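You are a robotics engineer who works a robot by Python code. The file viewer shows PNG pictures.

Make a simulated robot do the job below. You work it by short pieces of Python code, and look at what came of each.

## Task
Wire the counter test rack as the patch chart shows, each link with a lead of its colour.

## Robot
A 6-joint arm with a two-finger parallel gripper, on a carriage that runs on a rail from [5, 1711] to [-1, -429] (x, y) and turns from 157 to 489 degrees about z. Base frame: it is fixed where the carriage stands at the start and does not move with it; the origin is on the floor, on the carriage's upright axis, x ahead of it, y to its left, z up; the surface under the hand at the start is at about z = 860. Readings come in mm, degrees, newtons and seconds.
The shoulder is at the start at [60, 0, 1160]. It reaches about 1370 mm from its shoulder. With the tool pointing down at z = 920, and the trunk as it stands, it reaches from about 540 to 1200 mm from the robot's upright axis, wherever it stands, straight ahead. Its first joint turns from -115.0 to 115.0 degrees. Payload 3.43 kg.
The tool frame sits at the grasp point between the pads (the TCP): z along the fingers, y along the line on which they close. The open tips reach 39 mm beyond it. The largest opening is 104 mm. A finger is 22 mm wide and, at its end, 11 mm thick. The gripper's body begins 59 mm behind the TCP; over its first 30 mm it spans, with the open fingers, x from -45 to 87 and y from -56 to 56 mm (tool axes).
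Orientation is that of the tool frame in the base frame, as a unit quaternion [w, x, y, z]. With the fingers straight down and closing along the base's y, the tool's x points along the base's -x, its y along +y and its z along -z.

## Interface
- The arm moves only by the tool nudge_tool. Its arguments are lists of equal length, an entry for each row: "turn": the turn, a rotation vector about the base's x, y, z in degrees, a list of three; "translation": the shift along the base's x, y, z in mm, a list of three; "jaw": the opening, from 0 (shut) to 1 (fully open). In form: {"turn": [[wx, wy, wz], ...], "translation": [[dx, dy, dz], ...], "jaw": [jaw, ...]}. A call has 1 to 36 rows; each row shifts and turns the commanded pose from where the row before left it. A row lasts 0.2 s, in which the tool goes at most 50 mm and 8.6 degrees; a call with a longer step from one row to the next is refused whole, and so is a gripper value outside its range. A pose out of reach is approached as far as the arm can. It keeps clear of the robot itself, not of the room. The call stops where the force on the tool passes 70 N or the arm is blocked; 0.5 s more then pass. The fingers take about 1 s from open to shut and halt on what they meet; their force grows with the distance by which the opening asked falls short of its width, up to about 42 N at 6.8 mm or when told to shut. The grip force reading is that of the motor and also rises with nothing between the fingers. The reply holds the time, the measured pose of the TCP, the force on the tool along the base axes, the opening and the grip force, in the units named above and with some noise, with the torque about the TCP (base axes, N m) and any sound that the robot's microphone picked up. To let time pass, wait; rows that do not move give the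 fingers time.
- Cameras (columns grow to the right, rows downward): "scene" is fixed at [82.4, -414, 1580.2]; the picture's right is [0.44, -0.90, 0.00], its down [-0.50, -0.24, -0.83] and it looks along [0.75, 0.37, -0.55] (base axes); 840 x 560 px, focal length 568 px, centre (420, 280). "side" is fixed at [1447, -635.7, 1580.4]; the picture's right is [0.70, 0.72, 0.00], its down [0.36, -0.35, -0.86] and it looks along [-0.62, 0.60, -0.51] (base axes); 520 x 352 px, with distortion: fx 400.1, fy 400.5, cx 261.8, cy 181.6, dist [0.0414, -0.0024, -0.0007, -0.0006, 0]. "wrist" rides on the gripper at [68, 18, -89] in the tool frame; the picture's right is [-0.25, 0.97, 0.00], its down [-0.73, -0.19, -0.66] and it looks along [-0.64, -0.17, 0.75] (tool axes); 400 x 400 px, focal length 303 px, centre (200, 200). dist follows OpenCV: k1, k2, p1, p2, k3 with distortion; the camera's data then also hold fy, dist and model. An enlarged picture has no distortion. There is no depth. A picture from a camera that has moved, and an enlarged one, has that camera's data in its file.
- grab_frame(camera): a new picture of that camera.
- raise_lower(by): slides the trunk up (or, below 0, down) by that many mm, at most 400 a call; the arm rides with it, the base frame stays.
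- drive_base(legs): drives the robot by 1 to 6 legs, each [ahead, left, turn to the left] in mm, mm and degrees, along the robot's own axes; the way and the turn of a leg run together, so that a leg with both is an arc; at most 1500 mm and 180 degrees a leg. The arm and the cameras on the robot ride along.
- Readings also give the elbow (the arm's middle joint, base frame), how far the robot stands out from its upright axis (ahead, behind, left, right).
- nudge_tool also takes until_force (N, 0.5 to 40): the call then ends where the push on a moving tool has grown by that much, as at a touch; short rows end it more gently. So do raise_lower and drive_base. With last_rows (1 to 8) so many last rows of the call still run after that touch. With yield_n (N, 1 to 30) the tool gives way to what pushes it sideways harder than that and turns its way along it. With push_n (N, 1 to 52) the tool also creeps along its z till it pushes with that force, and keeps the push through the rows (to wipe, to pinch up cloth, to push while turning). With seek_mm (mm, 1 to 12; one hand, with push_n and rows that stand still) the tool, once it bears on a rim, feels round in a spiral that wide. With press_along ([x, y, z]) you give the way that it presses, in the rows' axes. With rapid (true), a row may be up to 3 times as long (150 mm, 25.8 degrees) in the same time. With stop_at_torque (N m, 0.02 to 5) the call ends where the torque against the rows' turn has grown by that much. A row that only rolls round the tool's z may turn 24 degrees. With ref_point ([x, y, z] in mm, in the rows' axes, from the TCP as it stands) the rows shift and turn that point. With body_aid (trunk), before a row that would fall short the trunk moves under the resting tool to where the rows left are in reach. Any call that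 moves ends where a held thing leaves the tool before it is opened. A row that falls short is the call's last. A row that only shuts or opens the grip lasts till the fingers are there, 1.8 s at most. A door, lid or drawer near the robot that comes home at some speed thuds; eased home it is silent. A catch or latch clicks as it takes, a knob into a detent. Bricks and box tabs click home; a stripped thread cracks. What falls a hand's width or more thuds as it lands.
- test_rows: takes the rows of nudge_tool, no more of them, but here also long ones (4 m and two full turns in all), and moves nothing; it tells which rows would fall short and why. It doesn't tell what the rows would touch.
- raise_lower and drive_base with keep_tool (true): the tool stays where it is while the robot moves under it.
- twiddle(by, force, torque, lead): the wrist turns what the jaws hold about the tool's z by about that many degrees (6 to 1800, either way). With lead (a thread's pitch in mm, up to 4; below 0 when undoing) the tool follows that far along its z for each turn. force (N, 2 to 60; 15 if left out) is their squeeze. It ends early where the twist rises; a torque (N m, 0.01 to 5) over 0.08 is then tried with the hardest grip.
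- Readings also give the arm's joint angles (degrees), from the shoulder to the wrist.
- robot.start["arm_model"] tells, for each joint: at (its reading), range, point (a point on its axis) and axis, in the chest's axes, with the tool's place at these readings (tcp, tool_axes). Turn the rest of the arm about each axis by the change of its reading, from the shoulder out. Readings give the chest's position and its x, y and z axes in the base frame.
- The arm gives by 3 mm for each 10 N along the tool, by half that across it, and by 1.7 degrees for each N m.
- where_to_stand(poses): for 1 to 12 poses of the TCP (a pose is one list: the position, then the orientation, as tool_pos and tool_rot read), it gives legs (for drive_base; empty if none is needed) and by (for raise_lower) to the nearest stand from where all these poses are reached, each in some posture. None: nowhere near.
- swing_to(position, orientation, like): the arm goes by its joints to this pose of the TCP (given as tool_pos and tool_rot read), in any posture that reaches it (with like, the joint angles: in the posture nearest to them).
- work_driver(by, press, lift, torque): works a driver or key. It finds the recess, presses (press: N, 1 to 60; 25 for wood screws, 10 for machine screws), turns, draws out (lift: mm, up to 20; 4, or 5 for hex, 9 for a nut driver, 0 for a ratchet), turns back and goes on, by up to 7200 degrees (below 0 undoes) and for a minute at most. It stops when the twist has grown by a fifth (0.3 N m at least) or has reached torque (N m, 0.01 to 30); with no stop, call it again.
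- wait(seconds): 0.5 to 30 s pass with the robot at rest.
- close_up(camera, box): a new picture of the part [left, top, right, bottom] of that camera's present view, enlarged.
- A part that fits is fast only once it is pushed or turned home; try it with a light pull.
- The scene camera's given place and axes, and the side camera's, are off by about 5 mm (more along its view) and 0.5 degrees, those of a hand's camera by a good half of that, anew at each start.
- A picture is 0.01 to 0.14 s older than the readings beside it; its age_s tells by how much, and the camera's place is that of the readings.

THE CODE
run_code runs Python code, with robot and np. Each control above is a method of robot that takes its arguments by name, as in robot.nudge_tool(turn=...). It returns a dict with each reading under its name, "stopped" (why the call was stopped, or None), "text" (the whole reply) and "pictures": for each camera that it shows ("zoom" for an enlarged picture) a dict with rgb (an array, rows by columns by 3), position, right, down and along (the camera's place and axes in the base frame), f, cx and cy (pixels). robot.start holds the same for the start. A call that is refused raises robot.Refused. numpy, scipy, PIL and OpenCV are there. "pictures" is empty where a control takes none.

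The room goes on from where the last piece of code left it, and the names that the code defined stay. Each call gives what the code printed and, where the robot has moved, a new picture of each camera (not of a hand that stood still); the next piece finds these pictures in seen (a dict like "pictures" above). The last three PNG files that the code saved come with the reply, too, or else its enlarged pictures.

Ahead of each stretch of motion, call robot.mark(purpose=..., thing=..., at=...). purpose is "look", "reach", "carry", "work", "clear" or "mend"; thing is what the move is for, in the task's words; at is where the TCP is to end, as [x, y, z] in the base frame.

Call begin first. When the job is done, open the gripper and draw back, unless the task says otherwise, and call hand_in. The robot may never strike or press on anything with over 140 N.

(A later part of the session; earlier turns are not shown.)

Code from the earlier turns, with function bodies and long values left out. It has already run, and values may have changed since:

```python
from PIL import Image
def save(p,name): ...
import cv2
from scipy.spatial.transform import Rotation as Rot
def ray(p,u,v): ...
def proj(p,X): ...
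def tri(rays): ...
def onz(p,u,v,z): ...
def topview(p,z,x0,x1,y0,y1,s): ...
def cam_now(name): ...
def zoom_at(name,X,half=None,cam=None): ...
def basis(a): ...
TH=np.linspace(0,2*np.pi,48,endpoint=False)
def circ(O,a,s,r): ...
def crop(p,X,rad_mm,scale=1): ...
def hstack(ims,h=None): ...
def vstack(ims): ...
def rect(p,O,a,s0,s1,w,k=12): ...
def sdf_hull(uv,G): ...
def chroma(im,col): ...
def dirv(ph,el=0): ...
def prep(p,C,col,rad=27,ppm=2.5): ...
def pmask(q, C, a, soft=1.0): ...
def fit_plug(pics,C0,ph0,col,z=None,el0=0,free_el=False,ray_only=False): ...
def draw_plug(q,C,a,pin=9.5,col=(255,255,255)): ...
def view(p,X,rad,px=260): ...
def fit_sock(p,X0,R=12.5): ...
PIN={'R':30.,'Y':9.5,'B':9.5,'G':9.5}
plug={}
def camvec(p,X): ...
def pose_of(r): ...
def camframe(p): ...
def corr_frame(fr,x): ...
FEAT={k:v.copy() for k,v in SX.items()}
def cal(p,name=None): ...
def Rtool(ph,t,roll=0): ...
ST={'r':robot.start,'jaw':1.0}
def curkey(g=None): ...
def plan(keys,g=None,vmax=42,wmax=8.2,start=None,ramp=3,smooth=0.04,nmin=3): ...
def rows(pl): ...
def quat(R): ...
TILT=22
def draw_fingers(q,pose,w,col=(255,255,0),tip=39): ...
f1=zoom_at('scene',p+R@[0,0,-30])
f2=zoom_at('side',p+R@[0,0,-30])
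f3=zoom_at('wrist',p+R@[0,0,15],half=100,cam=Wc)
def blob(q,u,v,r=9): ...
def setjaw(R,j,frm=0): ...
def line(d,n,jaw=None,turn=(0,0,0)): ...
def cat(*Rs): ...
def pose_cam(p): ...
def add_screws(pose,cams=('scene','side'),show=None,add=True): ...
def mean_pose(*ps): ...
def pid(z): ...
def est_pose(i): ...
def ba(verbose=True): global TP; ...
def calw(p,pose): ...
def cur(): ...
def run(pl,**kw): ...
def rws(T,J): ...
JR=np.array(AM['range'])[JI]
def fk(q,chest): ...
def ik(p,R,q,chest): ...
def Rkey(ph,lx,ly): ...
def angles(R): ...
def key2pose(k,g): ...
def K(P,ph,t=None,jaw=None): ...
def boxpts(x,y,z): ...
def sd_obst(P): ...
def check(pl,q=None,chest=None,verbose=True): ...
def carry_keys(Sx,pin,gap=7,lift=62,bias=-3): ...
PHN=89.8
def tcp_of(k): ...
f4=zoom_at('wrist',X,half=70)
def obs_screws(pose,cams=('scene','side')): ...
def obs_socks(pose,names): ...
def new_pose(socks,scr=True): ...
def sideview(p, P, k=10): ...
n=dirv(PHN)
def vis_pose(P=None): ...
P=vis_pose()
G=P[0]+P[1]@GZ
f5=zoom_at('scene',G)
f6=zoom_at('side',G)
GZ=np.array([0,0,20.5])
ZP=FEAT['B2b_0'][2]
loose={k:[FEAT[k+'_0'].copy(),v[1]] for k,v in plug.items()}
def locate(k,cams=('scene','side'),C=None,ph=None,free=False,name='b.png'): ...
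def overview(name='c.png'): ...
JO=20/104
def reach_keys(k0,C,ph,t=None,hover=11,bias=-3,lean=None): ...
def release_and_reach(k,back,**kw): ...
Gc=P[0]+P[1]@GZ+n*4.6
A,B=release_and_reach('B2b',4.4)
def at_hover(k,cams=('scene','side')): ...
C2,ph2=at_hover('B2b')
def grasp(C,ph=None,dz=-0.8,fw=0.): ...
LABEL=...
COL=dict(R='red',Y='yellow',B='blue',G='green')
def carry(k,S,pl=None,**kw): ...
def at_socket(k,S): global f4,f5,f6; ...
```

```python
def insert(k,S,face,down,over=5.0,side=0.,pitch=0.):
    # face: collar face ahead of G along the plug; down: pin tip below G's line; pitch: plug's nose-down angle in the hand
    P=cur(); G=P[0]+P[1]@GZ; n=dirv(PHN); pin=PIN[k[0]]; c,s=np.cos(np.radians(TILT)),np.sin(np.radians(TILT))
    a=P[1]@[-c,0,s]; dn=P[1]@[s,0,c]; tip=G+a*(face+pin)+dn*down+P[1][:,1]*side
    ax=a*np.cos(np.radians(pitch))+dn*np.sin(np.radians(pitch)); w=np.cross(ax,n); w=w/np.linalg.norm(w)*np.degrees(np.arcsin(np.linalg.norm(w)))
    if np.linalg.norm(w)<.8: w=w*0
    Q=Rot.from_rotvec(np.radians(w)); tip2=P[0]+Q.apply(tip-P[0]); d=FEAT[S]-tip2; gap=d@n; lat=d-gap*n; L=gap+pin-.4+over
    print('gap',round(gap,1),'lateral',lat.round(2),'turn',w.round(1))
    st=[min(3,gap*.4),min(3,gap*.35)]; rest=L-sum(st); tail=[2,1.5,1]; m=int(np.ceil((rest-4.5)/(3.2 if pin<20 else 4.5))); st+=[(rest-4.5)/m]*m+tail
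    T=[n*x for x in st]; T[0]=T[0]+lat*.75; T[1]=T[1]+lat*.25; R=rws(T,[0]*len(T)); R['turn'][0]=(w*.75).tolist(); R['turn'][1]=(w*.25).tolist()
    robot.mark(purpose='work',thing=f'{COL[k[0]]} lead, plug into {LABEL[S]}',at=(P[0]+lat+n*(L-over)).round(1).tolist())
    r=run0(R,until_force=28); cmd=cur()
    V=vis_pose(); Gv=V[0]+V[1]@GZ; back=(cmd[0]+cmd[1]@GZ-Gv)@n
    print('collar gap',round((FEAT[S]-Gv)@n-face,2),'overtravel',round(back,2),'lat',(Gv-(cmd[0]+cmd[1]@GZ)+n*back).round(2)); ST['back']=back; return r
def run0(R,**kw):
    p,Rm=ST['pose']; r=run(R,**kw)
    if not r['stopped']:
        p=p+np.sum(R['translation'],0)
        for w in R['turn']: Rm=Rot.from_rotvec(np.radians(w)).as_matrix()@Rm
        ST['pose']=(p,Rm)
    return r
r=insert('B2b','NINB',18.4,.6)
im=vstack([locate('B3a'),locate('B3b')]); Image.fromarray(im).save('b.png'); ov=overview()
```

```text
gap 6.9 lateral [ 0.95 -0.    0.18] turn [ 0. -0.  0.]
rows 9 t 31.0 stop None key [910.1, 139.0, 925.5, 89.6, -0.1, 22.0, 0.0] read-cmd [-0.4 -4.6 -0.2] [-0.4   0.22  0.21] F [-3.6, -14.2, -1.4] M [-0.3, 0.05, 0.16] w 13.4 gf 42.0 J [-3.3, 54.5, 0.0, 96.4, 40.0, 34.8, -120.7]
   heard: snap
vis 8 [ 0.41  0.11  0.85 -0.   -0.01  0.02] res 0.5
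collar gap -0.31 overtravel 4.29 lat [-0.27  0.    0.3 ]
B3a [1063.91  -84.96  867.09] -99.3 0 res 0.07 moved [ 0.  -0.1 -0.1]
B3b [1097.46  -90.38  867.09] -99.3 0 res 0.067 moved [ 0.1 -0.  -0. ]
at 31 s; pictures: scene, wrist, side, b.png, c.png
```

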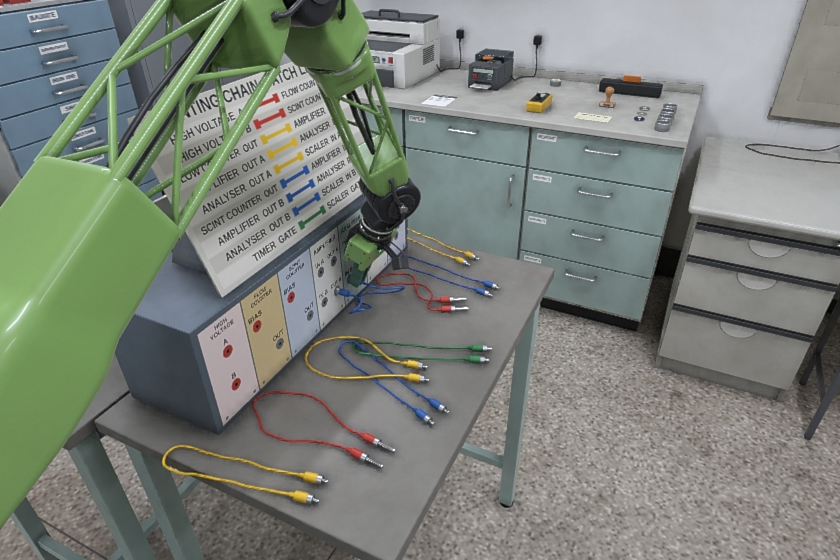

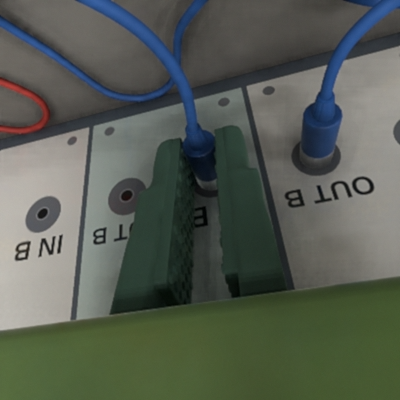

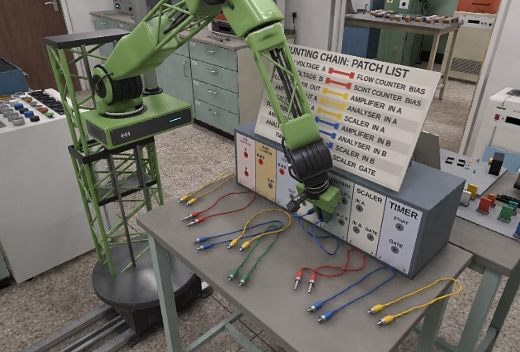

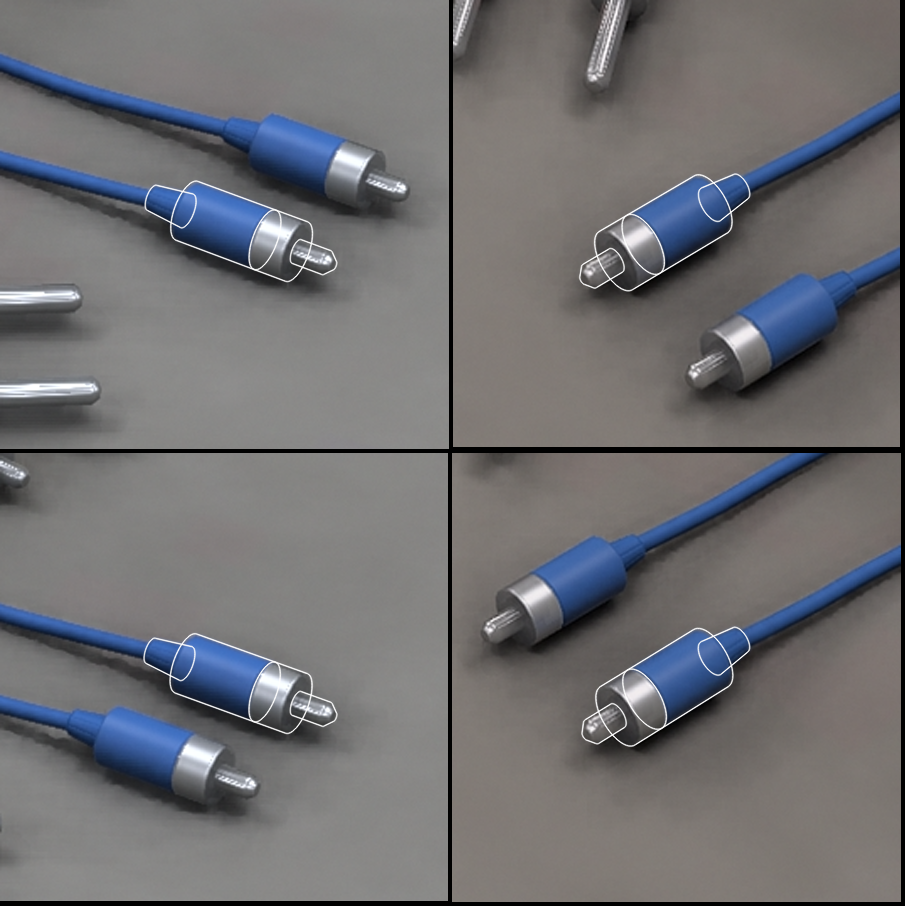

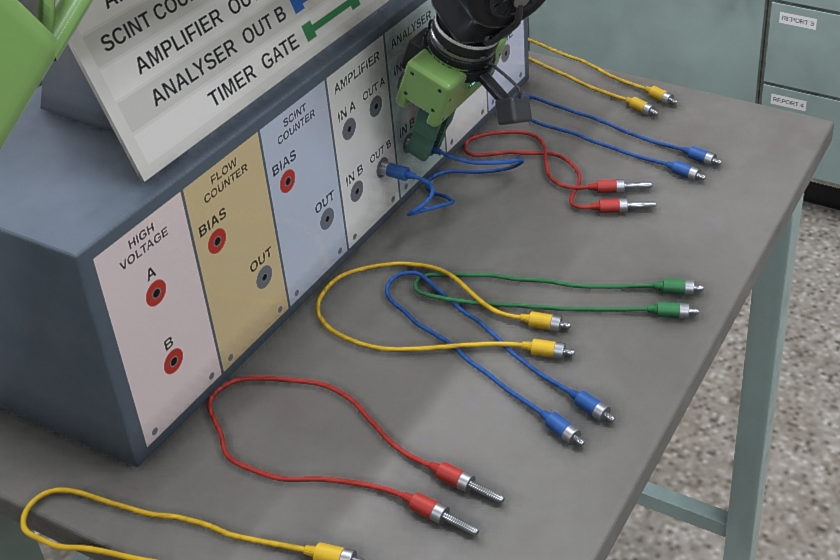

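```python
def qpose(k,chest):
    p,R=key2pose(k,GZ); q0=np.array([0,45,100,0,35,0.]); 
    k0=k.copy(); k0[3:6]=[0,-12,0]; q,e=ik(*key2pose(k0,GZ),q0,chest)
    for s in np.linspace(0,1,12)[1:]: q,e=ik(*key2pose(k0+(k-k0)*s,GZ),q,chest)
    return q,e
items=[(k,K(loose[k][0],loose[k][1])) for k in['Y1a','R1a','B1a','Y2a','R2a','B3b','Y3a']]+[(s,K(FEAT[s]-[0,17,0],PHN)) for s in['HVB','HVA','FOUT','SOUT','TGATE','CINA']]
for dz in(0,-150,-250,-350,-450):
    print('trunk',dz)
    for nme,k in items:
        q,e=qpose(k,np.array([-1,0.3,1158.2+dz])); mg=np.minimum(q-JR[:,0],JR[:,1]-q).min(); print('  ',nme,q.round(0),round(e,1),'margin',round(mg))
```

```text
trunk 0
   Y1a [ -7.  57. 155.  36. -39.  57.] 0.0 margin -8
   R1a [  -2.   52.  141. -114.   24.  213.] 0.0 margin -41
   B1a [  4.  53. 123. -66.  23. 170.] 0.0 margin 2
   Y2a [ -1.  53. 120. -84.  22. 162.] 0.0 margin 10
   R2a [ -2.  59.  93. -50.  26. 109.] 0.0 margin 54
   B3b [  0.  71.  58. -26.  57. 115.] 0.0 margin 56
   Y3a [ -5.  82.  28. -21.  79. 119.] 0.0 margin 26
   HVB [  -5.   46.  142.  115.   24. -201.] 0.0 margin -29
   HVA [  -5.   38.  142.   96.   22. -180.] 0.0 margin -8
   FOUT [  -4.   47.  128.   82.   22. -167.] 0.0 margin 5
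   SOUT [  -4.   49.  116.   61.   25. -144.] 0.0 margin 28
   TGATE [  -3.   68.   58.   27.   56. -103.] 0.0 margin 56
   CINA [  -3.   55.   81.   31.   47. -109.] 0.0 margin 63
trunk -150
   Y1a [  -7.   35.  155. -116.   25.  206.] 0.0 margin -34
   R1a [ -2.  36. 141. -74.  23. 170.] 0.0 margin 2
   B1a [  4.  40. 123. -45.  31. 147.] 0.0 margin 24
   Y2a [ -1.  40. 120. -57.  26. 132.] 0.0 margin 27
   R2a [ -2.  49.  93. -38.  33.  95.] 0.0 margin 54
   B3b [  0.  63.  58. -24.  65. 111.] 0.0 margin 50
   Y3a [ -5.  75.  28. -20.  86. 116.] 0.0 margin 26
   HVB [  -5.   29.  140.   71.   23. -153.] 0.0 margin 7
   HVA [  -5.   22.  137.   53.   28. -133.] 0.0 margin 10
   FOUT [  -4.   33.  126.   52.   28. -133.] 0.0 margin 21
   SOUT [  -4.   37.  115.   42.   34. -123.] 0.0 margin 32
   TGATE [ -3.  61.  55.  24.  65. -98.] 0.0 margin 50
   CINA [  -3.   48.   77.   27.   57. -102.] 0.0 margin 58
trunk -250
   Y1a [ -7.  21. 151. -75.  23. 161.] 0.0 margin -4
   R1a [ -2.  25. 138. -50.  29. 143.] 0.0 margin 9
   B1a [  4.  32. 121. -35.  39. 135.] 0.0 margin 26
   Y2a [ -1.  33. 118. -43.  32. 116.] 0.0 margin 29
   R2a [ -2.  44.  91. -32.  40.  87.] 0.0 margin 56
   B3b [  0.  59.  55. -23.  71. 108.] 0.0 margin 44
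   Y3a [ -5.  74.  19. -20.  96. 112.] 0.0 margin 17
   HVB [  -5.   20.  136.   47.   31. -126.] 0.0 margin 11
   HVA [  -5.   14.  132.   37.   38. -115.] 0.0 margin 15
   FOUT [  -4.   26.  123.   39.   36. -118.] 0.0 margin 24
   SOUT [  -4.   31.  111.   34.   42. -113.] 0.0 margin 36
   TGATE [ -3.  57.  51.  23.  72. -94.] 0.0 margin 43
   CINA [ -3.  44.  72.  24.  65. -98.] 0.0 margin 50
trunk -350
   Y1a [ -7.   9. 145. -45.  32. 127.] 0.0 margin 2
   R1a [ -2.  17. 133. -36.  39. 127.] 0.0 margin 14
   B1a [  4.  25. 117. -29.  49. 127.] 0.0 margin 30
   Y2a [ -1.  26. 113. -34.  41. 105.] 0.0 margin 34
   R2a [ -2.  39.  87. -27.  47.  81.] 0.0 margin 57
   B3b [  0.  56.  49. -22.  80. 104.] 0.0 margin 35
   Y3a [ -5.  72.  12. -20. 105. 109.] 22.3 margin 10
   HVB [  -5.   12.  130.   34.   41. -111.] 0.0 margin 17
   HVA [  -5.    7.  125.   29.   50. -104.] 0.0 margin 22
   FOUT [  -4.   19.  117.   31.   46. -108.] 0.0 margin 30
   SOUT [  -4.   25.  106.   29.   51. -105.] 0.0 margin 41
   TGATE [ -3.  82. -23.  25. 118. -75.] 0.0 margin -25
   CINA [ -3.  41.  65.  23.  74. -93.] 0.0 margin 41
trunk -450
   Y1a [ -7.   1. 137. -32.  45. 111.] 0.0 margin 10
   R1a [ -2.  10. 126. -29.  51. 116.] 0.0 margin 21
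   B1a [  4.  19. 111. -25.  59. 120.] 0.0 margin 36
   Y2a [ -1.  21. 107. -28.  51.  97.] 0.0 margin 39
   R2a [ -2.  35.  81. -24.  56.  75.] 0.0 margin 53
   B3b [  0.  78. -20. -26. 122.  85.] 0.0 margin -22
   Y3a [ -5.  66.  13. -20. 108. 108.] 46.3 margin 7
   HVB [  -5.    6.  122.   28.   53. -101.] 0.0 margin 24
   HVA [ -5.   3. 116.  25.  61. -97.] 0.0 margin 21
   FOUT [  -4.   14.  110.   27.   57. -100.] 0.0 margin 32
   SOUT [ -4.  21.  99.  25.  61. -99.] 0.0 margin 39
   TGATE [ -3.  58.  25.  22.  96. -85.] 0.0 margin 19
   CINA [ -3.  40.  54.  22.  84. -89.] 0.0 margin 31
at 31 s; pictures: none, as the robot has not moved
```

```python
def goto_plug(k,what,**kw):
    A,B=release_and_reach(k,ST['back'],**kw); R=cat(A,B); t=robot.test_rows(**R)['text']; assert t.startswith('every'),t
    robot.mark(purpose='reach',thing=f'{COL[k[0]]} lead, {what} plug',at=tcp_of(K(loose[k][0],loose[k][1])))
    run(R); return at_hover(k)
def pick_carry(k,S,C2,ph2,**kw):
    C,ph=loose[k]; assert np.linalg.norm(C2-C)<2.5 and abs(ph2-ph)<3
    grasp((C2+C)/2,dz=-1.5,fw=.3); carry(k,S,**kw); at_socket(k,S)
C2,ph2=goto_plug('B3a','first')
pick_carry('B3a','NOUTB',C2,ph2)
```

```text
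n 28 ikerr 0.01 margin [109.  71.  50. 123.  61.  50.] maxstep [ 0.8  1.   1.8  4.   1.3 11.3] min|J5| 34.9 clear [  7.  68. 106.] at [0 0 0] end [ -0.  67.  67. -27.  53. 118.]
rows 30 t 37.8 stop None key [1063.9, -85.0, 878.1, -99.3, -3.6, -21.7, 0.2] read-cmd [ 0.7 -0.2  0.1] [0.01 0.13 0.2 ] F [0.1, -0.4, 0.2] M [-0.02, 0.01, 0.0] w 19.6 gf 0.0 J [-0.1, 67.5, 0.0, 66.2, -27.4, 53.4, 117.2]
vis 8 [-0.08  0.14  0.58  0.01  0.01 -0.03] res 0.5
vis-cmd [0.66 0.1  0.47] [ 0.2  -0.07 -0.07]
wrist fit [0.08 0.36 0.  ] 0.1 0.134 G-C [ 0.58 -0.26 11.47]
rows 5 t 39.2 stop None key [1063.9, -85.1, 865.6, -99.1, -3.6, -21.8, 0.0] read-cmd [0.5 0.5 1.5] [ 0.06 -0.01  0.03] F [0.5, 1.1, 3.6] M [0.01, 0.01, -0.03] w 14.1 gf 41.6 J [-0.1, 68.2, 0.0, 66.2, -27.7, 52.8, 117.6]
n 27 ikerr 0.0 margin [110.  75.  57. 127.  62.  53.] maxstep [ 0.9  0.8  1.5  3.5  1.2 10.9] min|J5| 38.6 clear [ 24.  79. 111.] at [27 27  0] end [  -2.   57.   90.   37.   39. -118.]
rows 27 t 45.1 stop None key [954.0, 118.3, 925.0, 89.8, 0.1, 22.0, 0.0] read-cmd [-0.5  0.4 -1.4] [ 0.1   0.05 -0.45] F [0.4, -0.2, -0.5] M [-0.01, -0.03, 0.0] w 14.1 gf 42.0 J [-2.0, 56.7, 0.0, 89.9, 37.1, 38.6, -117.9]
vis 8 [ 0.09  0.09 -0.02  0.   -0.03  0.04] res 0.5
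vis-cmd [-0.07  0.16 -0.61] [-0.37  0.1   0.13]
socket-G [ 0.19 34.34  0.61] [89.43  0.18 22.13]
at 45 s; pictures: scene, wrist, side, a.png
```

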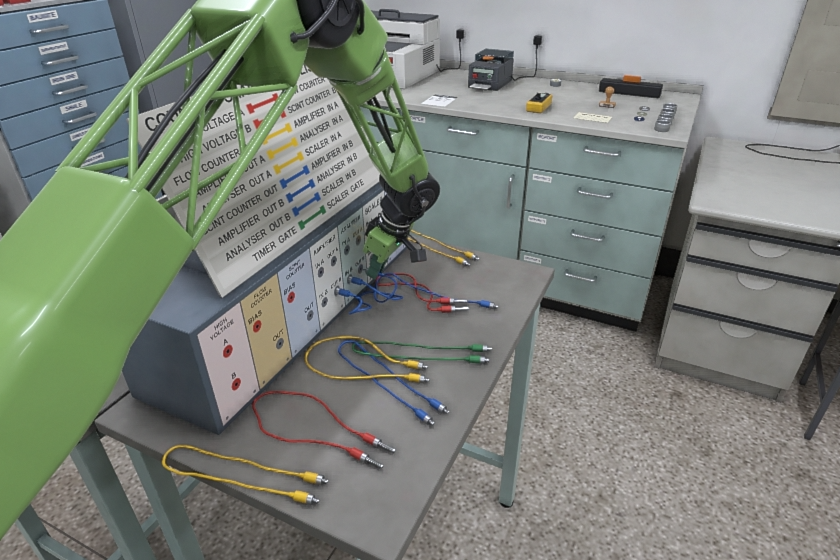

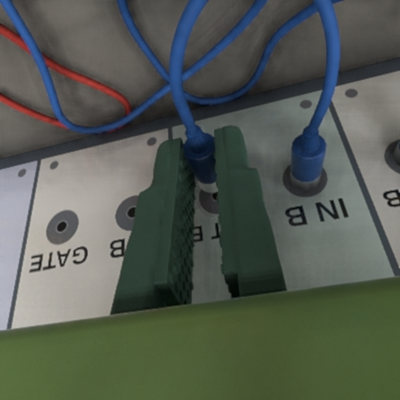

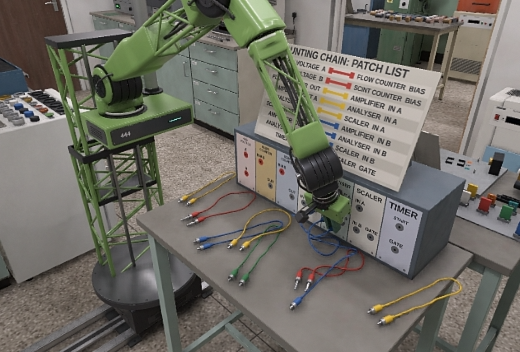

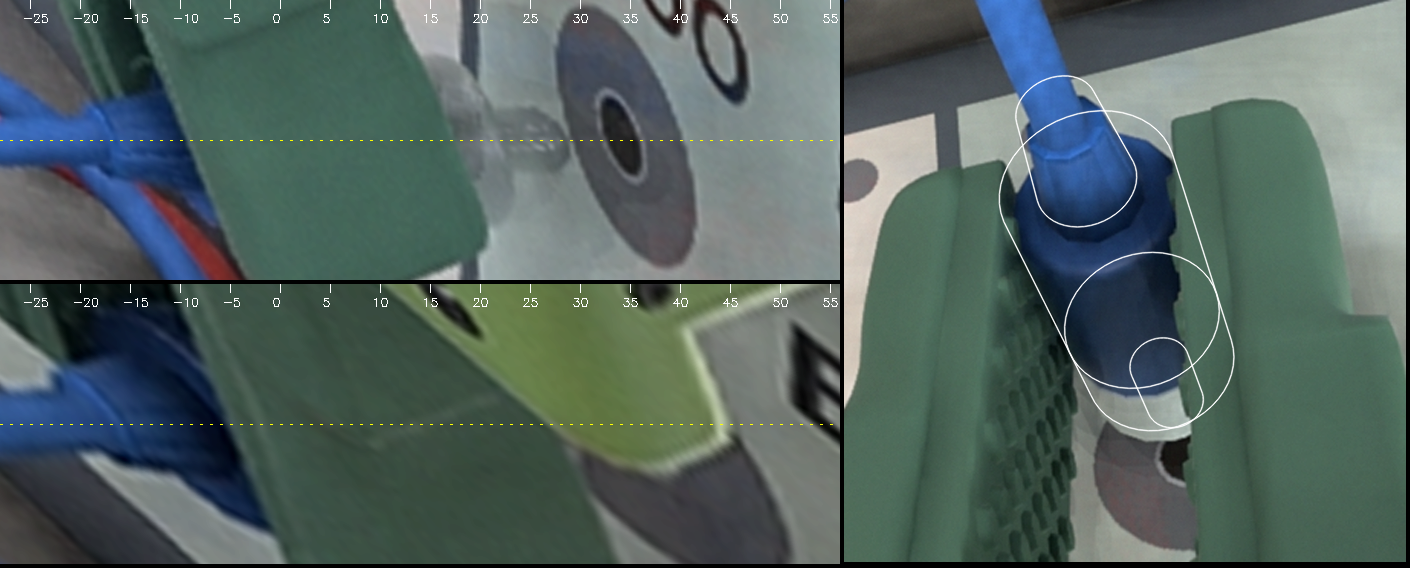

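```python
r=insert('B3a','NOUTB',18.8,0.)
ov=overview()
def find(col,p=None,z=None):
    # plug-sized blobs of a colour on the table, as (x, y, axis angle)
    p=p or ov; s=2.; x0,y1=400,170; im=topview(p,ZP if z is None else z,x0,1280,-230,y1,s); c=chroma(im,col)
    m=(c>{'B':.33,'R':.4,'Y':.42,'G':.24}[col]).astype(np.uint8); m=cv2.morphologyEx(m,cv2.MORPH_OPEN,cv2.getStructuringElement(cv2.MORPH_ELLIPSE,(23,23)))
    nb,lab,st,ce=cv2.connectedComponentsWithStats(m); return [(round(x0+ce[i][0]/s),round(y1-ce[i][1]/s),int(st[i,4]/s/s)) for i in range(1,nb) if st[i,4]/s/s<900 and y1-ce[i][1]/s<140]
def top(name='a.png',p=None):
    im=topview(p or ov,ZP,400,1280,-230,200,1.5)
    for x in range(400,1280,100): cv2.line(im,(int((x-400)*1.5),0),(int((x-400)*1.5),im.shape[0]),(255,255,255),1); cv2.putText(im,str(x),(int((x-400)*1.5)+2,im.shape[0]-5),0,.45,(255,255,0),1)
    for y in range(-200,200,100): cv2.line(im,(0,int((200-y)*1.5)),(im.shape[1],int((200-y)*1.5)),(255,255,255),1); cv2.putText(im,str(y),(2,int((200-y)*1.5)-2),0,.45,(255,255,0),1)
    Image.fromarray(im).save(name)
print(find('B')); top()
```

```text
gap 6.0 lateral [-0.11  0.    0.55] turn [-0.  0.  0.]
rows 9 t 47.1 stop None key [953.9, 138.6, 924.9, 89.4, 0.2, 22.1, 0.0] read-cmd [-0.5 -3.   0.1] [-0.45  0.13 -0.31] F [0.2, -13.8, -1.7] M [-0.25, -0.03, 0.01] w 14.1 gf 42.1 J [-3.1, 56.6, 0.0, 89.8, 36.7, 38.1, -116.3]
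   heard: snap
vis 8 [ 0.34 -1.08 -0.13  0.   -0.04  0.06] res 0.8
collar gap 0.13 overtravel 4.73 lat [ 0.04 -0.    0.47]
[(887, 128, 132), (1001, 80, 175), (1024, -105, 483), (685, -121, 293), (717, -132, 314)]
at 47 s; pictures: scene, wrist, side, c.png, a.png
```

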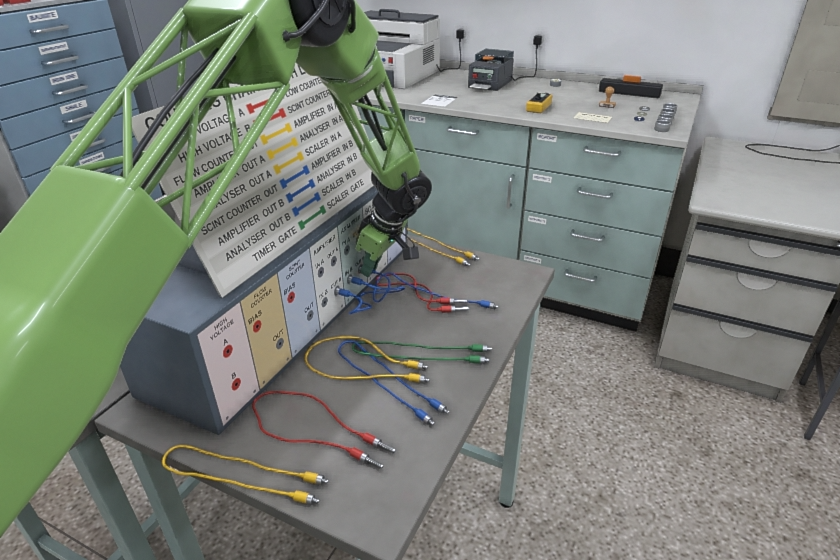

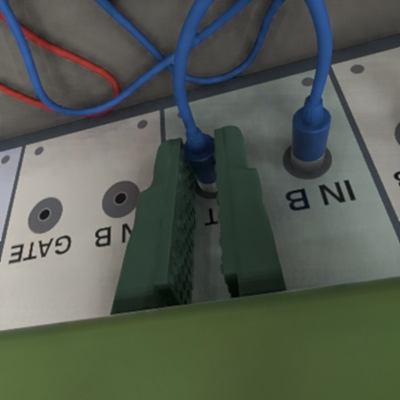

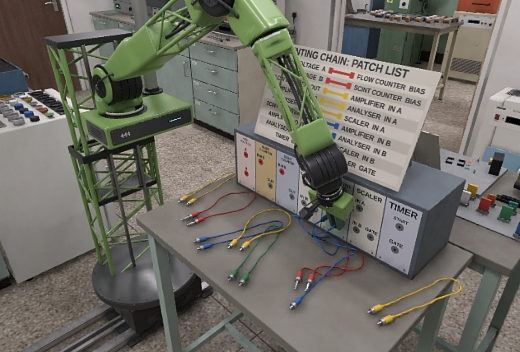

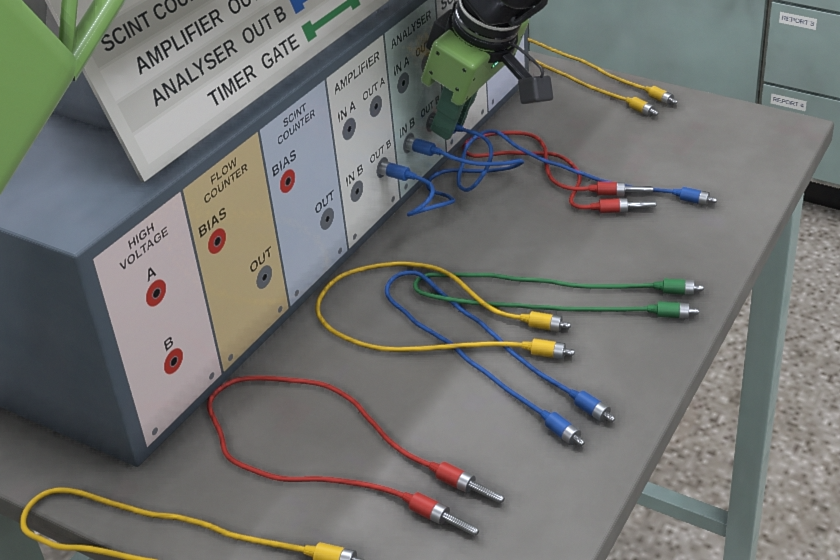

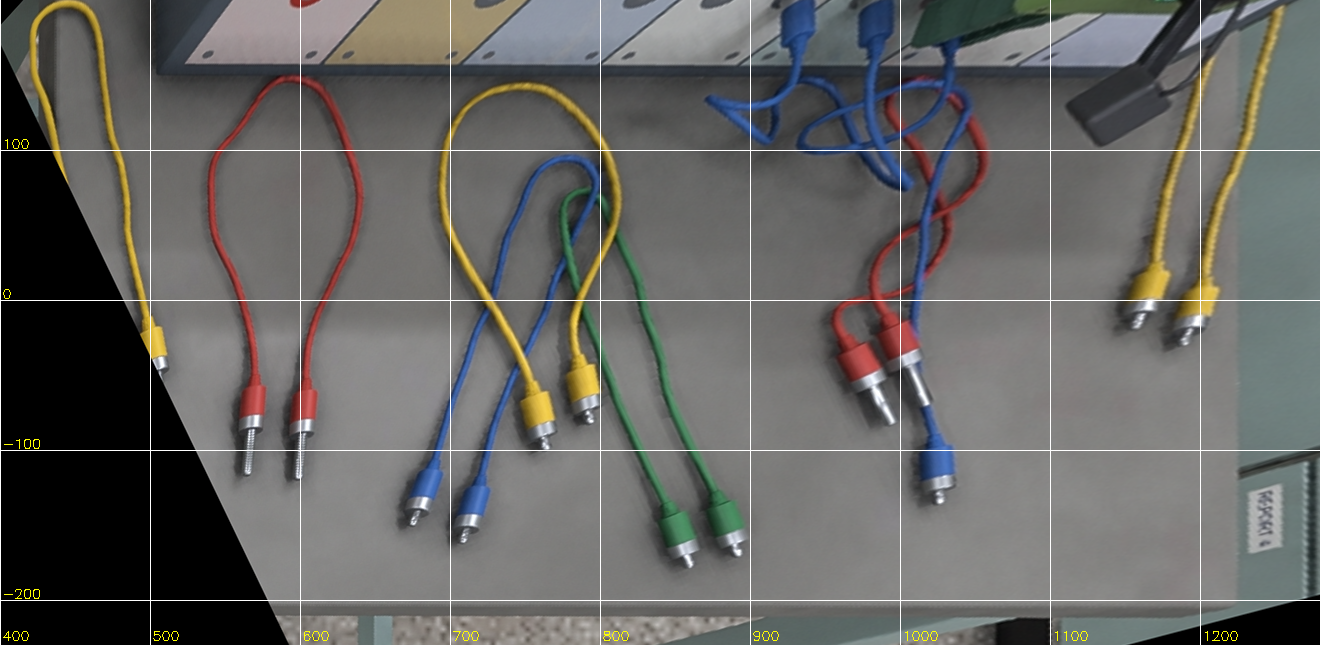

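```python
locate('B3b',C=[1024,-107,ZP],ph=-86)
X=np.array([1005,0,ZP]); a=zoom_at('scene',X,half=75); b=zoom_at('side',X,half=50); Image.fromarray(hstack([np.asarray(a['rgb']).astype(np.uint8),cv2.resize(np.asarray(b['rgb']).astype(np.uint8),None,fx=1.5,fy=1.5)])).save('a.png')
```

```text
B3b [1024.07 -108.95  867.09] -85.9 0 res 0.068 moved [-73.4 -18.6   0. ]
at 47 s; pictures: b.png, a.png
```

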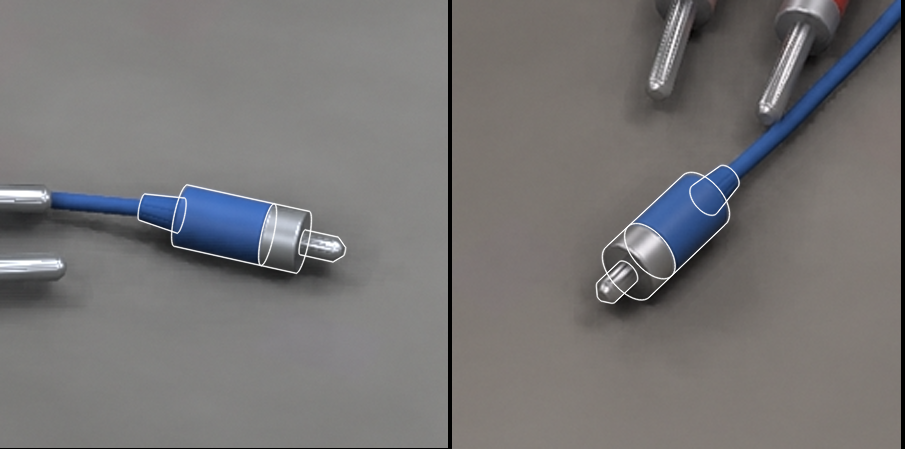

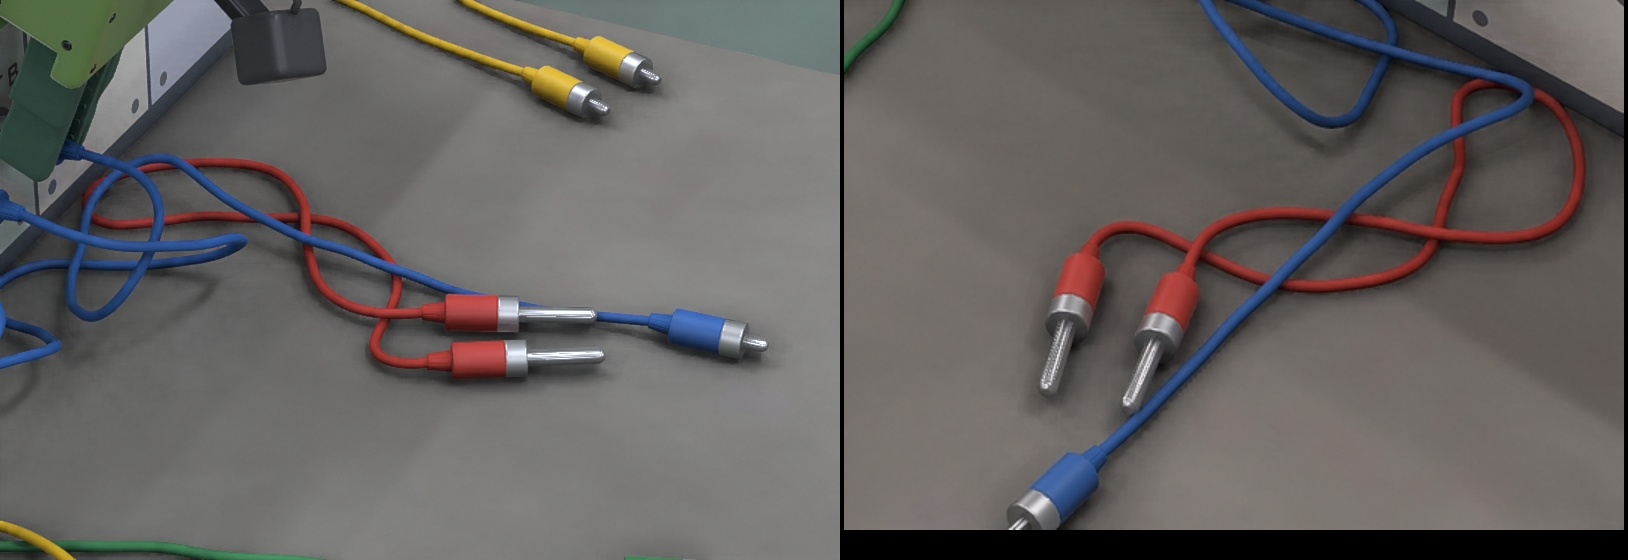

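```python
C2,ph2=goto_plug('B3b','second')
pick_carry('B3b','CINB',C2,ph2,lift=72)
```

```text
n 26 ikerr 0.02 margin [109.  73.  57. 127.  71.  55.] maxstep [ 0.8  1.1  1.   3.6  1.1 10.7] min|J5| 38.3 clear [  8.  69. 106.] at [0 0 0] end [  1.  63.  79. -34.  41. 111.]
rows 28 t 53.4 stop None key [1024.1, -108.9, 878.1, -85.9, 1.6, -21.9, 0.2] read-cmd [-1.1  1.   0.9] [ 0.07 -0.1   0.  ] F [-0.2, -1.0, 0.3] M [0.01, 0.0, 0.0] w 19.8 gf 0.0 J [1.2, 63.2, 0.0, 78.6, -34.3, 41.2, 111.3]
vis 8 [ 0.74  0.31 -0.46 -0.   -0.02  0.03] res 0.4
vis-cmd [-0.39  0.96  0.29] [0.08 0.09 0.05]
wrist fit [0.17 0.4  0.  ] 0.1 0.137 G-C [-0.56  0.56 11.29]
rows 5 t 54.8 stop None key [1024.2, -109.0, 865.6, -85.8, 1.7, -21.9, 0.0] read-cmd [-0.1 -0.5  0.6] [ 0.01 -0.06 -0.17] F [-1.9, -1.3, 2.5] M [-0.04, 0.02, 0.0] w 13.9 gf 41.9 J [1.3, 64.0, 0.0, 78.4, -34.7, 40.8, 111.7]
n 26 ikerr 0.0 margin [110.  77.  65. 129.  70.  58.] maxstep [ 0.9  0.9  0.4  3.3  0.6 10.6] min|J5| 40.7 clear [ 24.  79. 118.] at [26 26 26] end [  -2.   59.   82.   33.   43. -113.]
rows 26 t 56.7 stop stopped in row 8: the held thing left the tool; the commanded pose is now the measured one key [1024.1, -92.8, 921.4, -50.2, -0.3, -12.9, 0.0] read-cmd [  22.1 -198.7   -2.5] [ -15.71   11.39 -140.68] F [0.4, 0.6, -0.2] M [0.02, -0.02, 0.0] w 0.0 gf 39.8 J [2.4, 60.5, 0.0, 77.4, -18.9, 43.6, 61.8]
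vis 4 [-0.32  0.11 -0.51  0.    0.   -0.  ] res 0.6
vis-cmd [-0.05  0.35 -0.45] [-0.04  0.04  0.  ]
socket-G [-21.83 245.07   3.97] [-50.28  -0.31 -12.9 ]
at 57 s; pictures: scene, wrist, side, a.png
```

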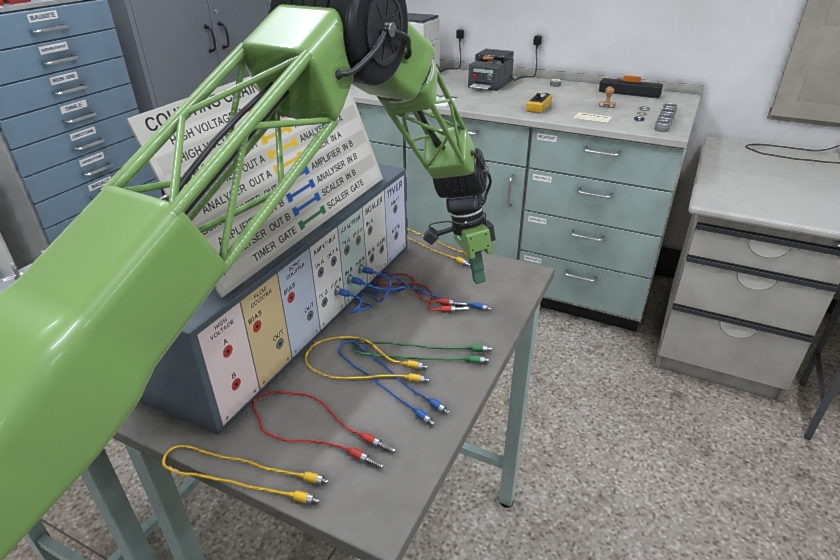

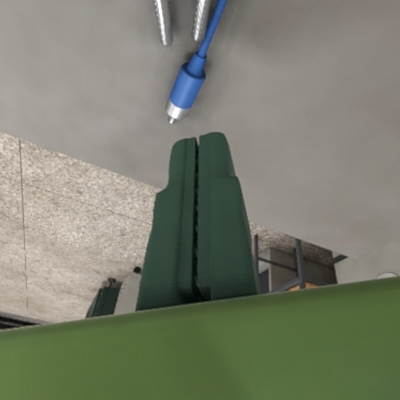

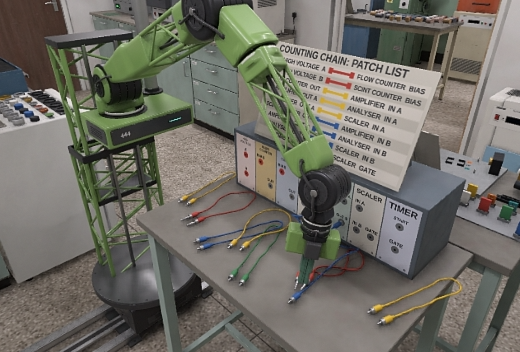

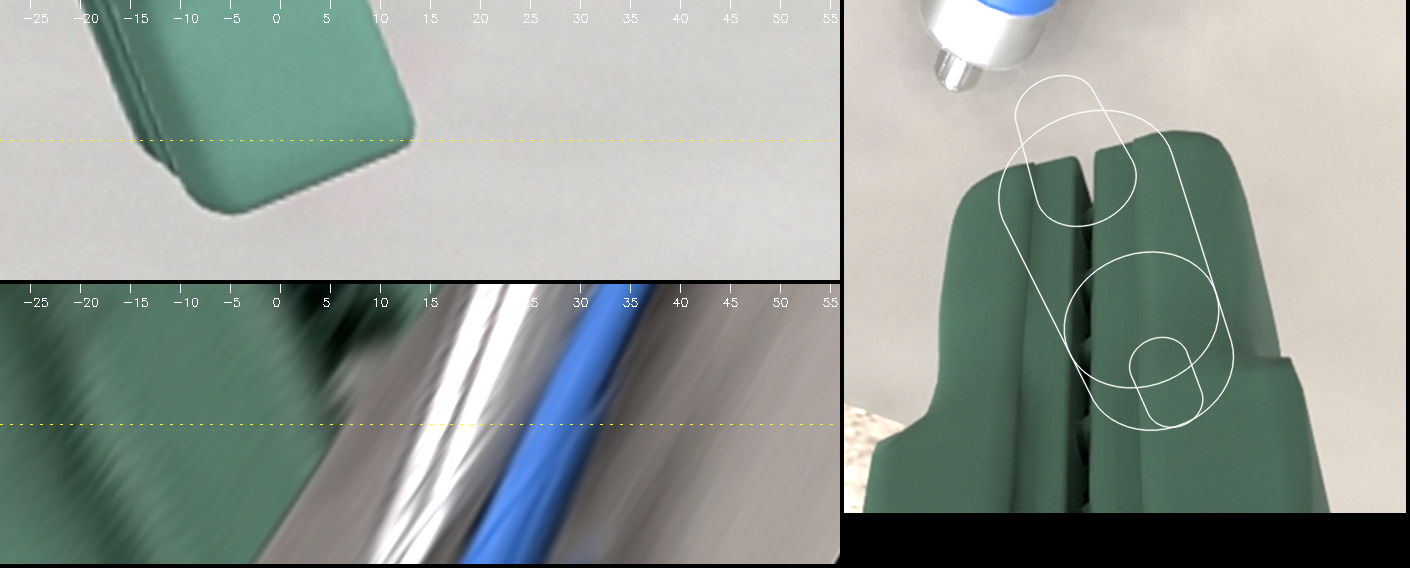

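```python
P=cur(); locate('B3b',C=[1018,-112,ZP],ph=-93)
def planeview(p,P,y,k=12):
    A,B=np.meshgrid(np.arange(-20,20,1/k),np.arange(-5,30,1/k)); uv=(proj(p,P[0]+np.stack([A,0*A+y,B],-1)@P[1].T)-.5).astype(np.float32)
    im=cv2.remap(np.asarray(p['rgb']).astype(np.uint8),uv[...,0],uv[...,1],cv2.INTER_CUBIC)
    for z in range(0,30,1): cv2.line(im,(0,(z+5)*k),(14 if z%5==0 else 6,(z+5)*k),(255,0,0),1)
    for z in(20,25): 
        for s in range(0,40*k,10): im[(z+5)*k,s:s+3]=(255,255,0)
    for x in(-11,0,11):
        for s in range(0,35*k,10): im[s:s+3,(x+20)*k]=(255,255,0)
    return im
G=P[0]+P[1]@GZ; s_=cal(zoom_at('scene',G)); w_=calw(zoom_at('wrist',G,half=60),P)
P1=est_pose(1)
Image.fromarray(vstack([hstack([planeview(s_,P,-11),planeview(s_,P,-8),planeview(s_,P,0)]),hstack([planeview(cal(f1),P1,11.65),planeview(cal(f2),P1,-11.65),planeview(calw(f3,P1),P1,-11.65)])])).save('a.png')
X=P[0]+P[1]@[0,0,-60]; s2_=cal(zoom_at('scene',X))
A,B=np.meshgrid(np.arange(-60,20,1/8),np.arange(-115,-45,1/8)); ims=[]
for y in(-16,0):
    uv=(proj(s2_,P[0]+np.stack([A,0*A+y,B],-1)@P[1].T)-.5).astype(np.float32); im=cv2.remap(np.asarray(s2_['rgb']).astype(np.uint8),uv[...,0],uv[...,1],cv2.INTER_CUBIC)
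    for x in(-45,-23): im[::4,(x+60)*8]=(255,255,0)
    for z in(-100,-70,-60): im[(z+115)*8,::4]=(255,255,0)
    ims.append(im)
Image.fromarray(hstack(ims)).save('c.png')
```

```text
B3b [1011.63  -98.64  867.09] -88.8 0 res 0.068 moved [-12.4  10.3   0. ]
at 57 s; pictures: b.png, a.png, c.png
```

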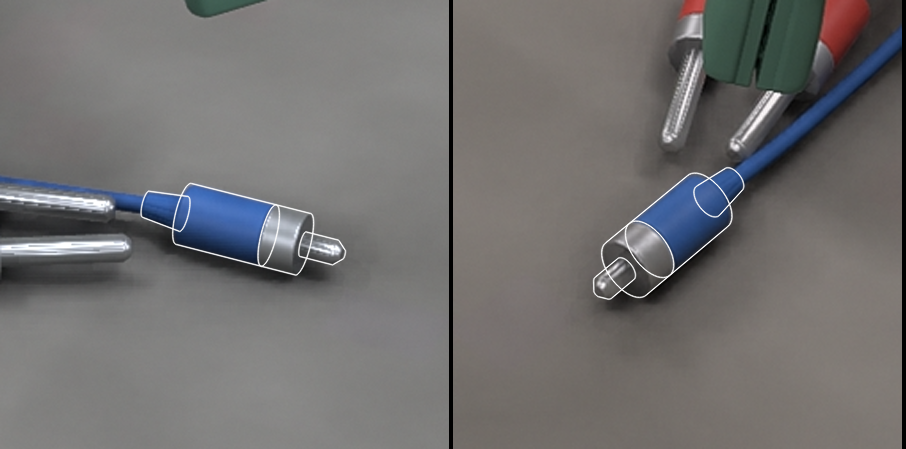

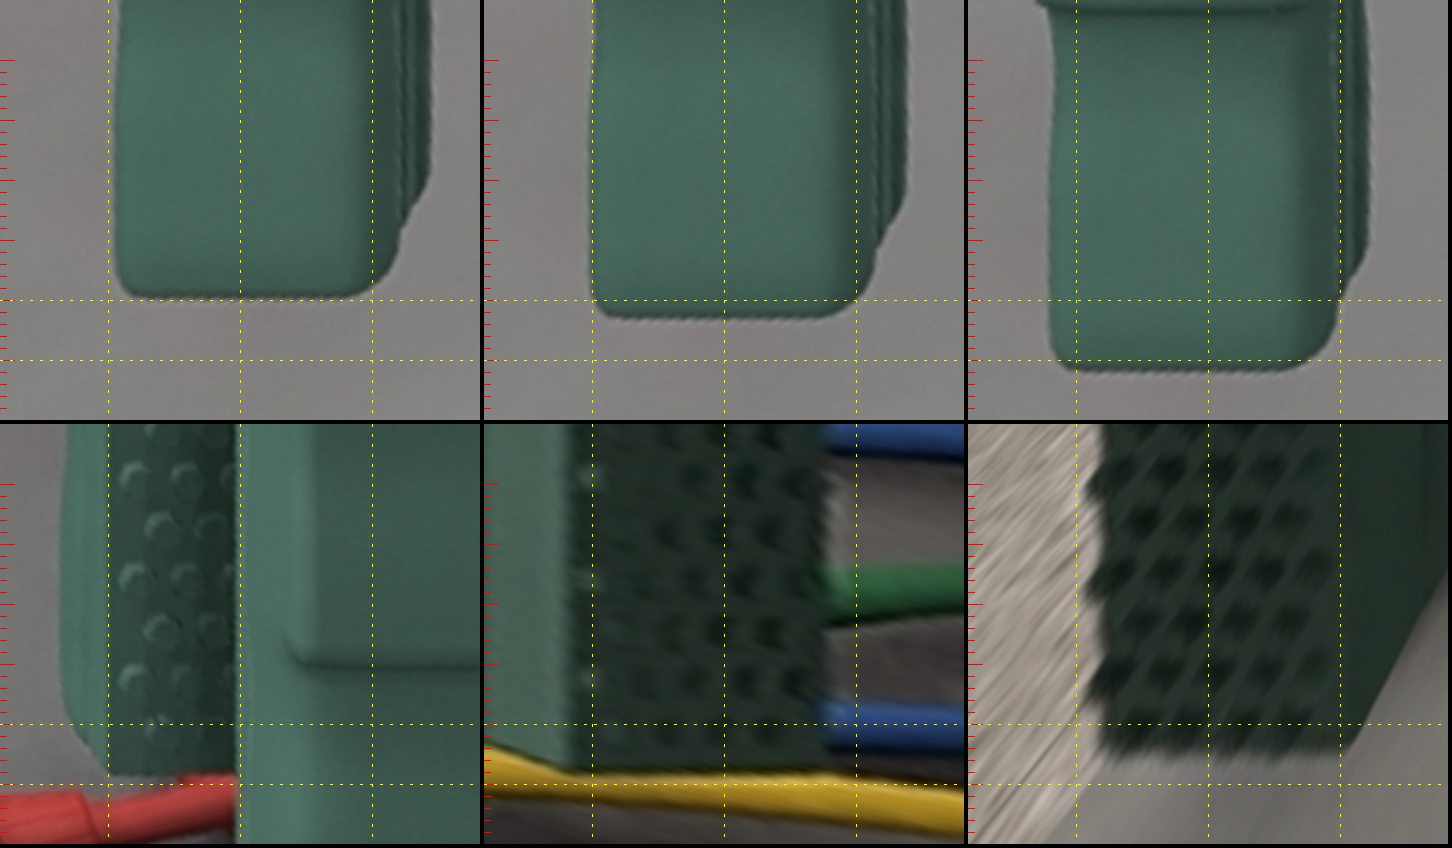

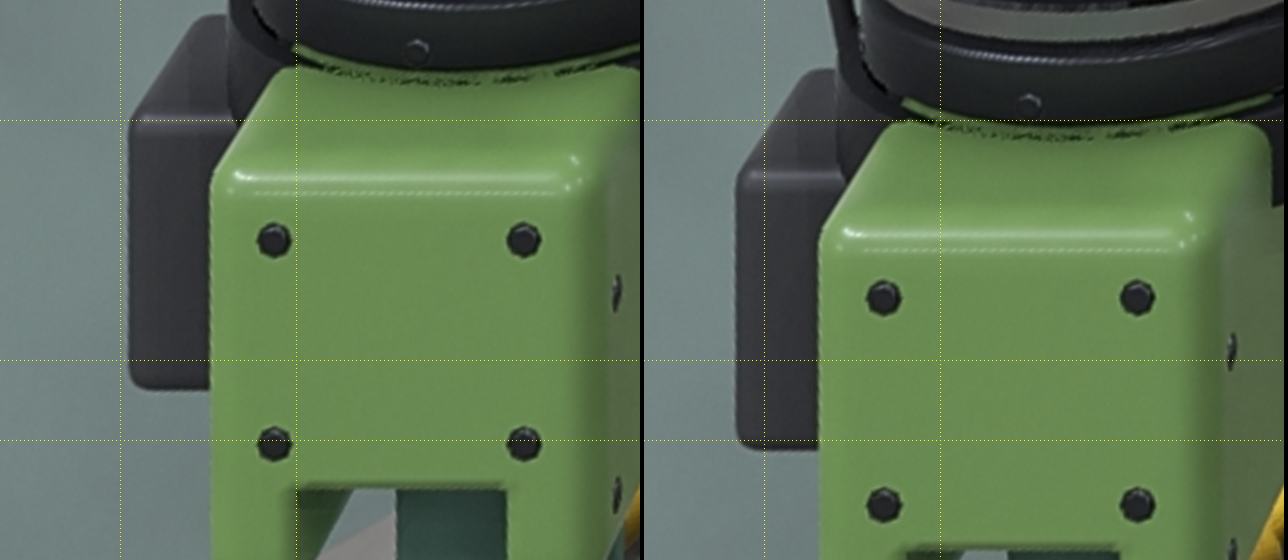

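```python
def set_tilt(t):
    global TILT,GZ
    TILT=t; GZ=np.array([0,0,23.05-(7-11*np.sin(np.radians(t)))/np.cos(np.radians(t))])
HAND=np.array(boxpts((-23,23),(-56,0,56),(-59,-112))+boxpts((-45,),(-18,18),(-66,-100))+boxpts((55,87),(0,36),(-85,-125))+boxpts((-13,13),(-26,26),(-2,-59))+boxpts((-11,11),(-19,19),(22.5,))+[[37*np.cos(a),37*np.sin(a),z] for a in TH[::4] for z in(-115,-170)],float)
def grasp(C,ph=None,dz=-1.0,fw=-.3):
    k=curkey(); d=np.array(C)+dirv(k[3])*fw+[0,0,dz]-k[:3]; h=np.array([d[0],d[1],0]); z=np.array([0,0,d[2]])
    T=[h*.9+z*.36,h*.1+z*.32,z*.2,z*.12,[0,0,0],[0,0,0]]; j=ST['jaw']; R=rws(T,[j,j,j,16.7/104,16.7/104,0])
    if ph is not None: R['turn'][0]=[0,0,float(ph-k[3])]
    r=run(R); assert r['stopped'] is None and 11.5<r['grip_width']<15.5, 'grip'
    return r
def pick_carry(k,S,C2,ph2,**kw):
    C,ph=loose[k]; assert np.linalg.norm(C2-C)<2.5 and abs(ph2-ph)<3
    grasp((C2+C)/2); r=carry(k,S,**kw); assert r['stopped'] is None; at_socket(k,S)
set_tilt(19); C,ph=loose['B3b']
robot.mark(purpose='mend',thing='blue lead, second plug',at=tcp_of(K(C,ph)))
pl=plan([K(C+[2,1,28],ph+6,18,JO),K(C+[0,0,11],ph,jaw=JO)]); check(pl); R=rows(pl); R['jaw']=[JO]*len(R['jaw']); run(R)
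C2,ph2=at_hover('B3b'); assert np.linalg.norm(C2-C)<2.5
grasp((C2+C)/2)
P=vis_pose(); G=P[0]+P[1]@GZ; print((G-C).round(2))
f4=calw(zoom_at('wrist',G,half=60),P); f5=cal(zoom_at('scene',G)); q=view(f4,G,24,564); q['rgb']=np.clip(q['rgb']*1.6,0,255).astype(np.uint8)
Image.fromarray(hstack([sideview(f5,P),q['rgb']])).save('b.png')
```

```text
n 8 ikerr 0.0 margin [110.  78.  66. 134.  72.  61.] maxstep [0.2 0.9 0.9 2.3 1.3 9.4] min|J5| 38.6 clear [119. 112. 143.] at [5 8 8] end [  1.  63.  80. -30.  41. 111.]
rows 8 t 58.8 stop None key [1011.6, -98.6, 878.1, -88.8, 0.4, -19.0, 0.2] read-cmd [-1.4  1.9  0.3] [-0.22 -0.19 -0.39] F [0.1, 0.5, -0.5] M [-0.03, -0.01, 0.02] w 19.9 gf 0.1 J [1.2, 62.6, 0.0, 80.1, -30.3, 40.6, 111.7]
vis 8 [ 0.57  0.2  -0.26  0.01 -0.    0.01] res 0.7
vis-cmd [-0.8   1.02  0.49] [-0.43 -0.06 -0.22]
wrist fit [-0.08  0.18  0.  ] 0.0 0.127 G-C [-0.73  0.84 11.49]
rows 6 t 60.3 stop None key [1011.6, -98.3, 866.1, -89.2, 0.4, -19.2, 0.0] read-cmd [ 0.7 -0.1  2. ] [-0.   -0.11  0.02] F [0.1, -0.4, 1.9] M [-0.05, 0.02, -0.01] w 13.9 gf 41.3 J [1.3, 63.4, 0.0, 79.7, -30.7, 40.2, 112.1]
   mean force: [-0.12, 0.23, 2.06]
vis 8 [ 0.27  0.14 -0.01  0.01  0.02 -0.  ] res 0.6
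[0.39 0.03 0.23]
at 60 s; pictures: scene, wrist, side, a.png, b.png
```

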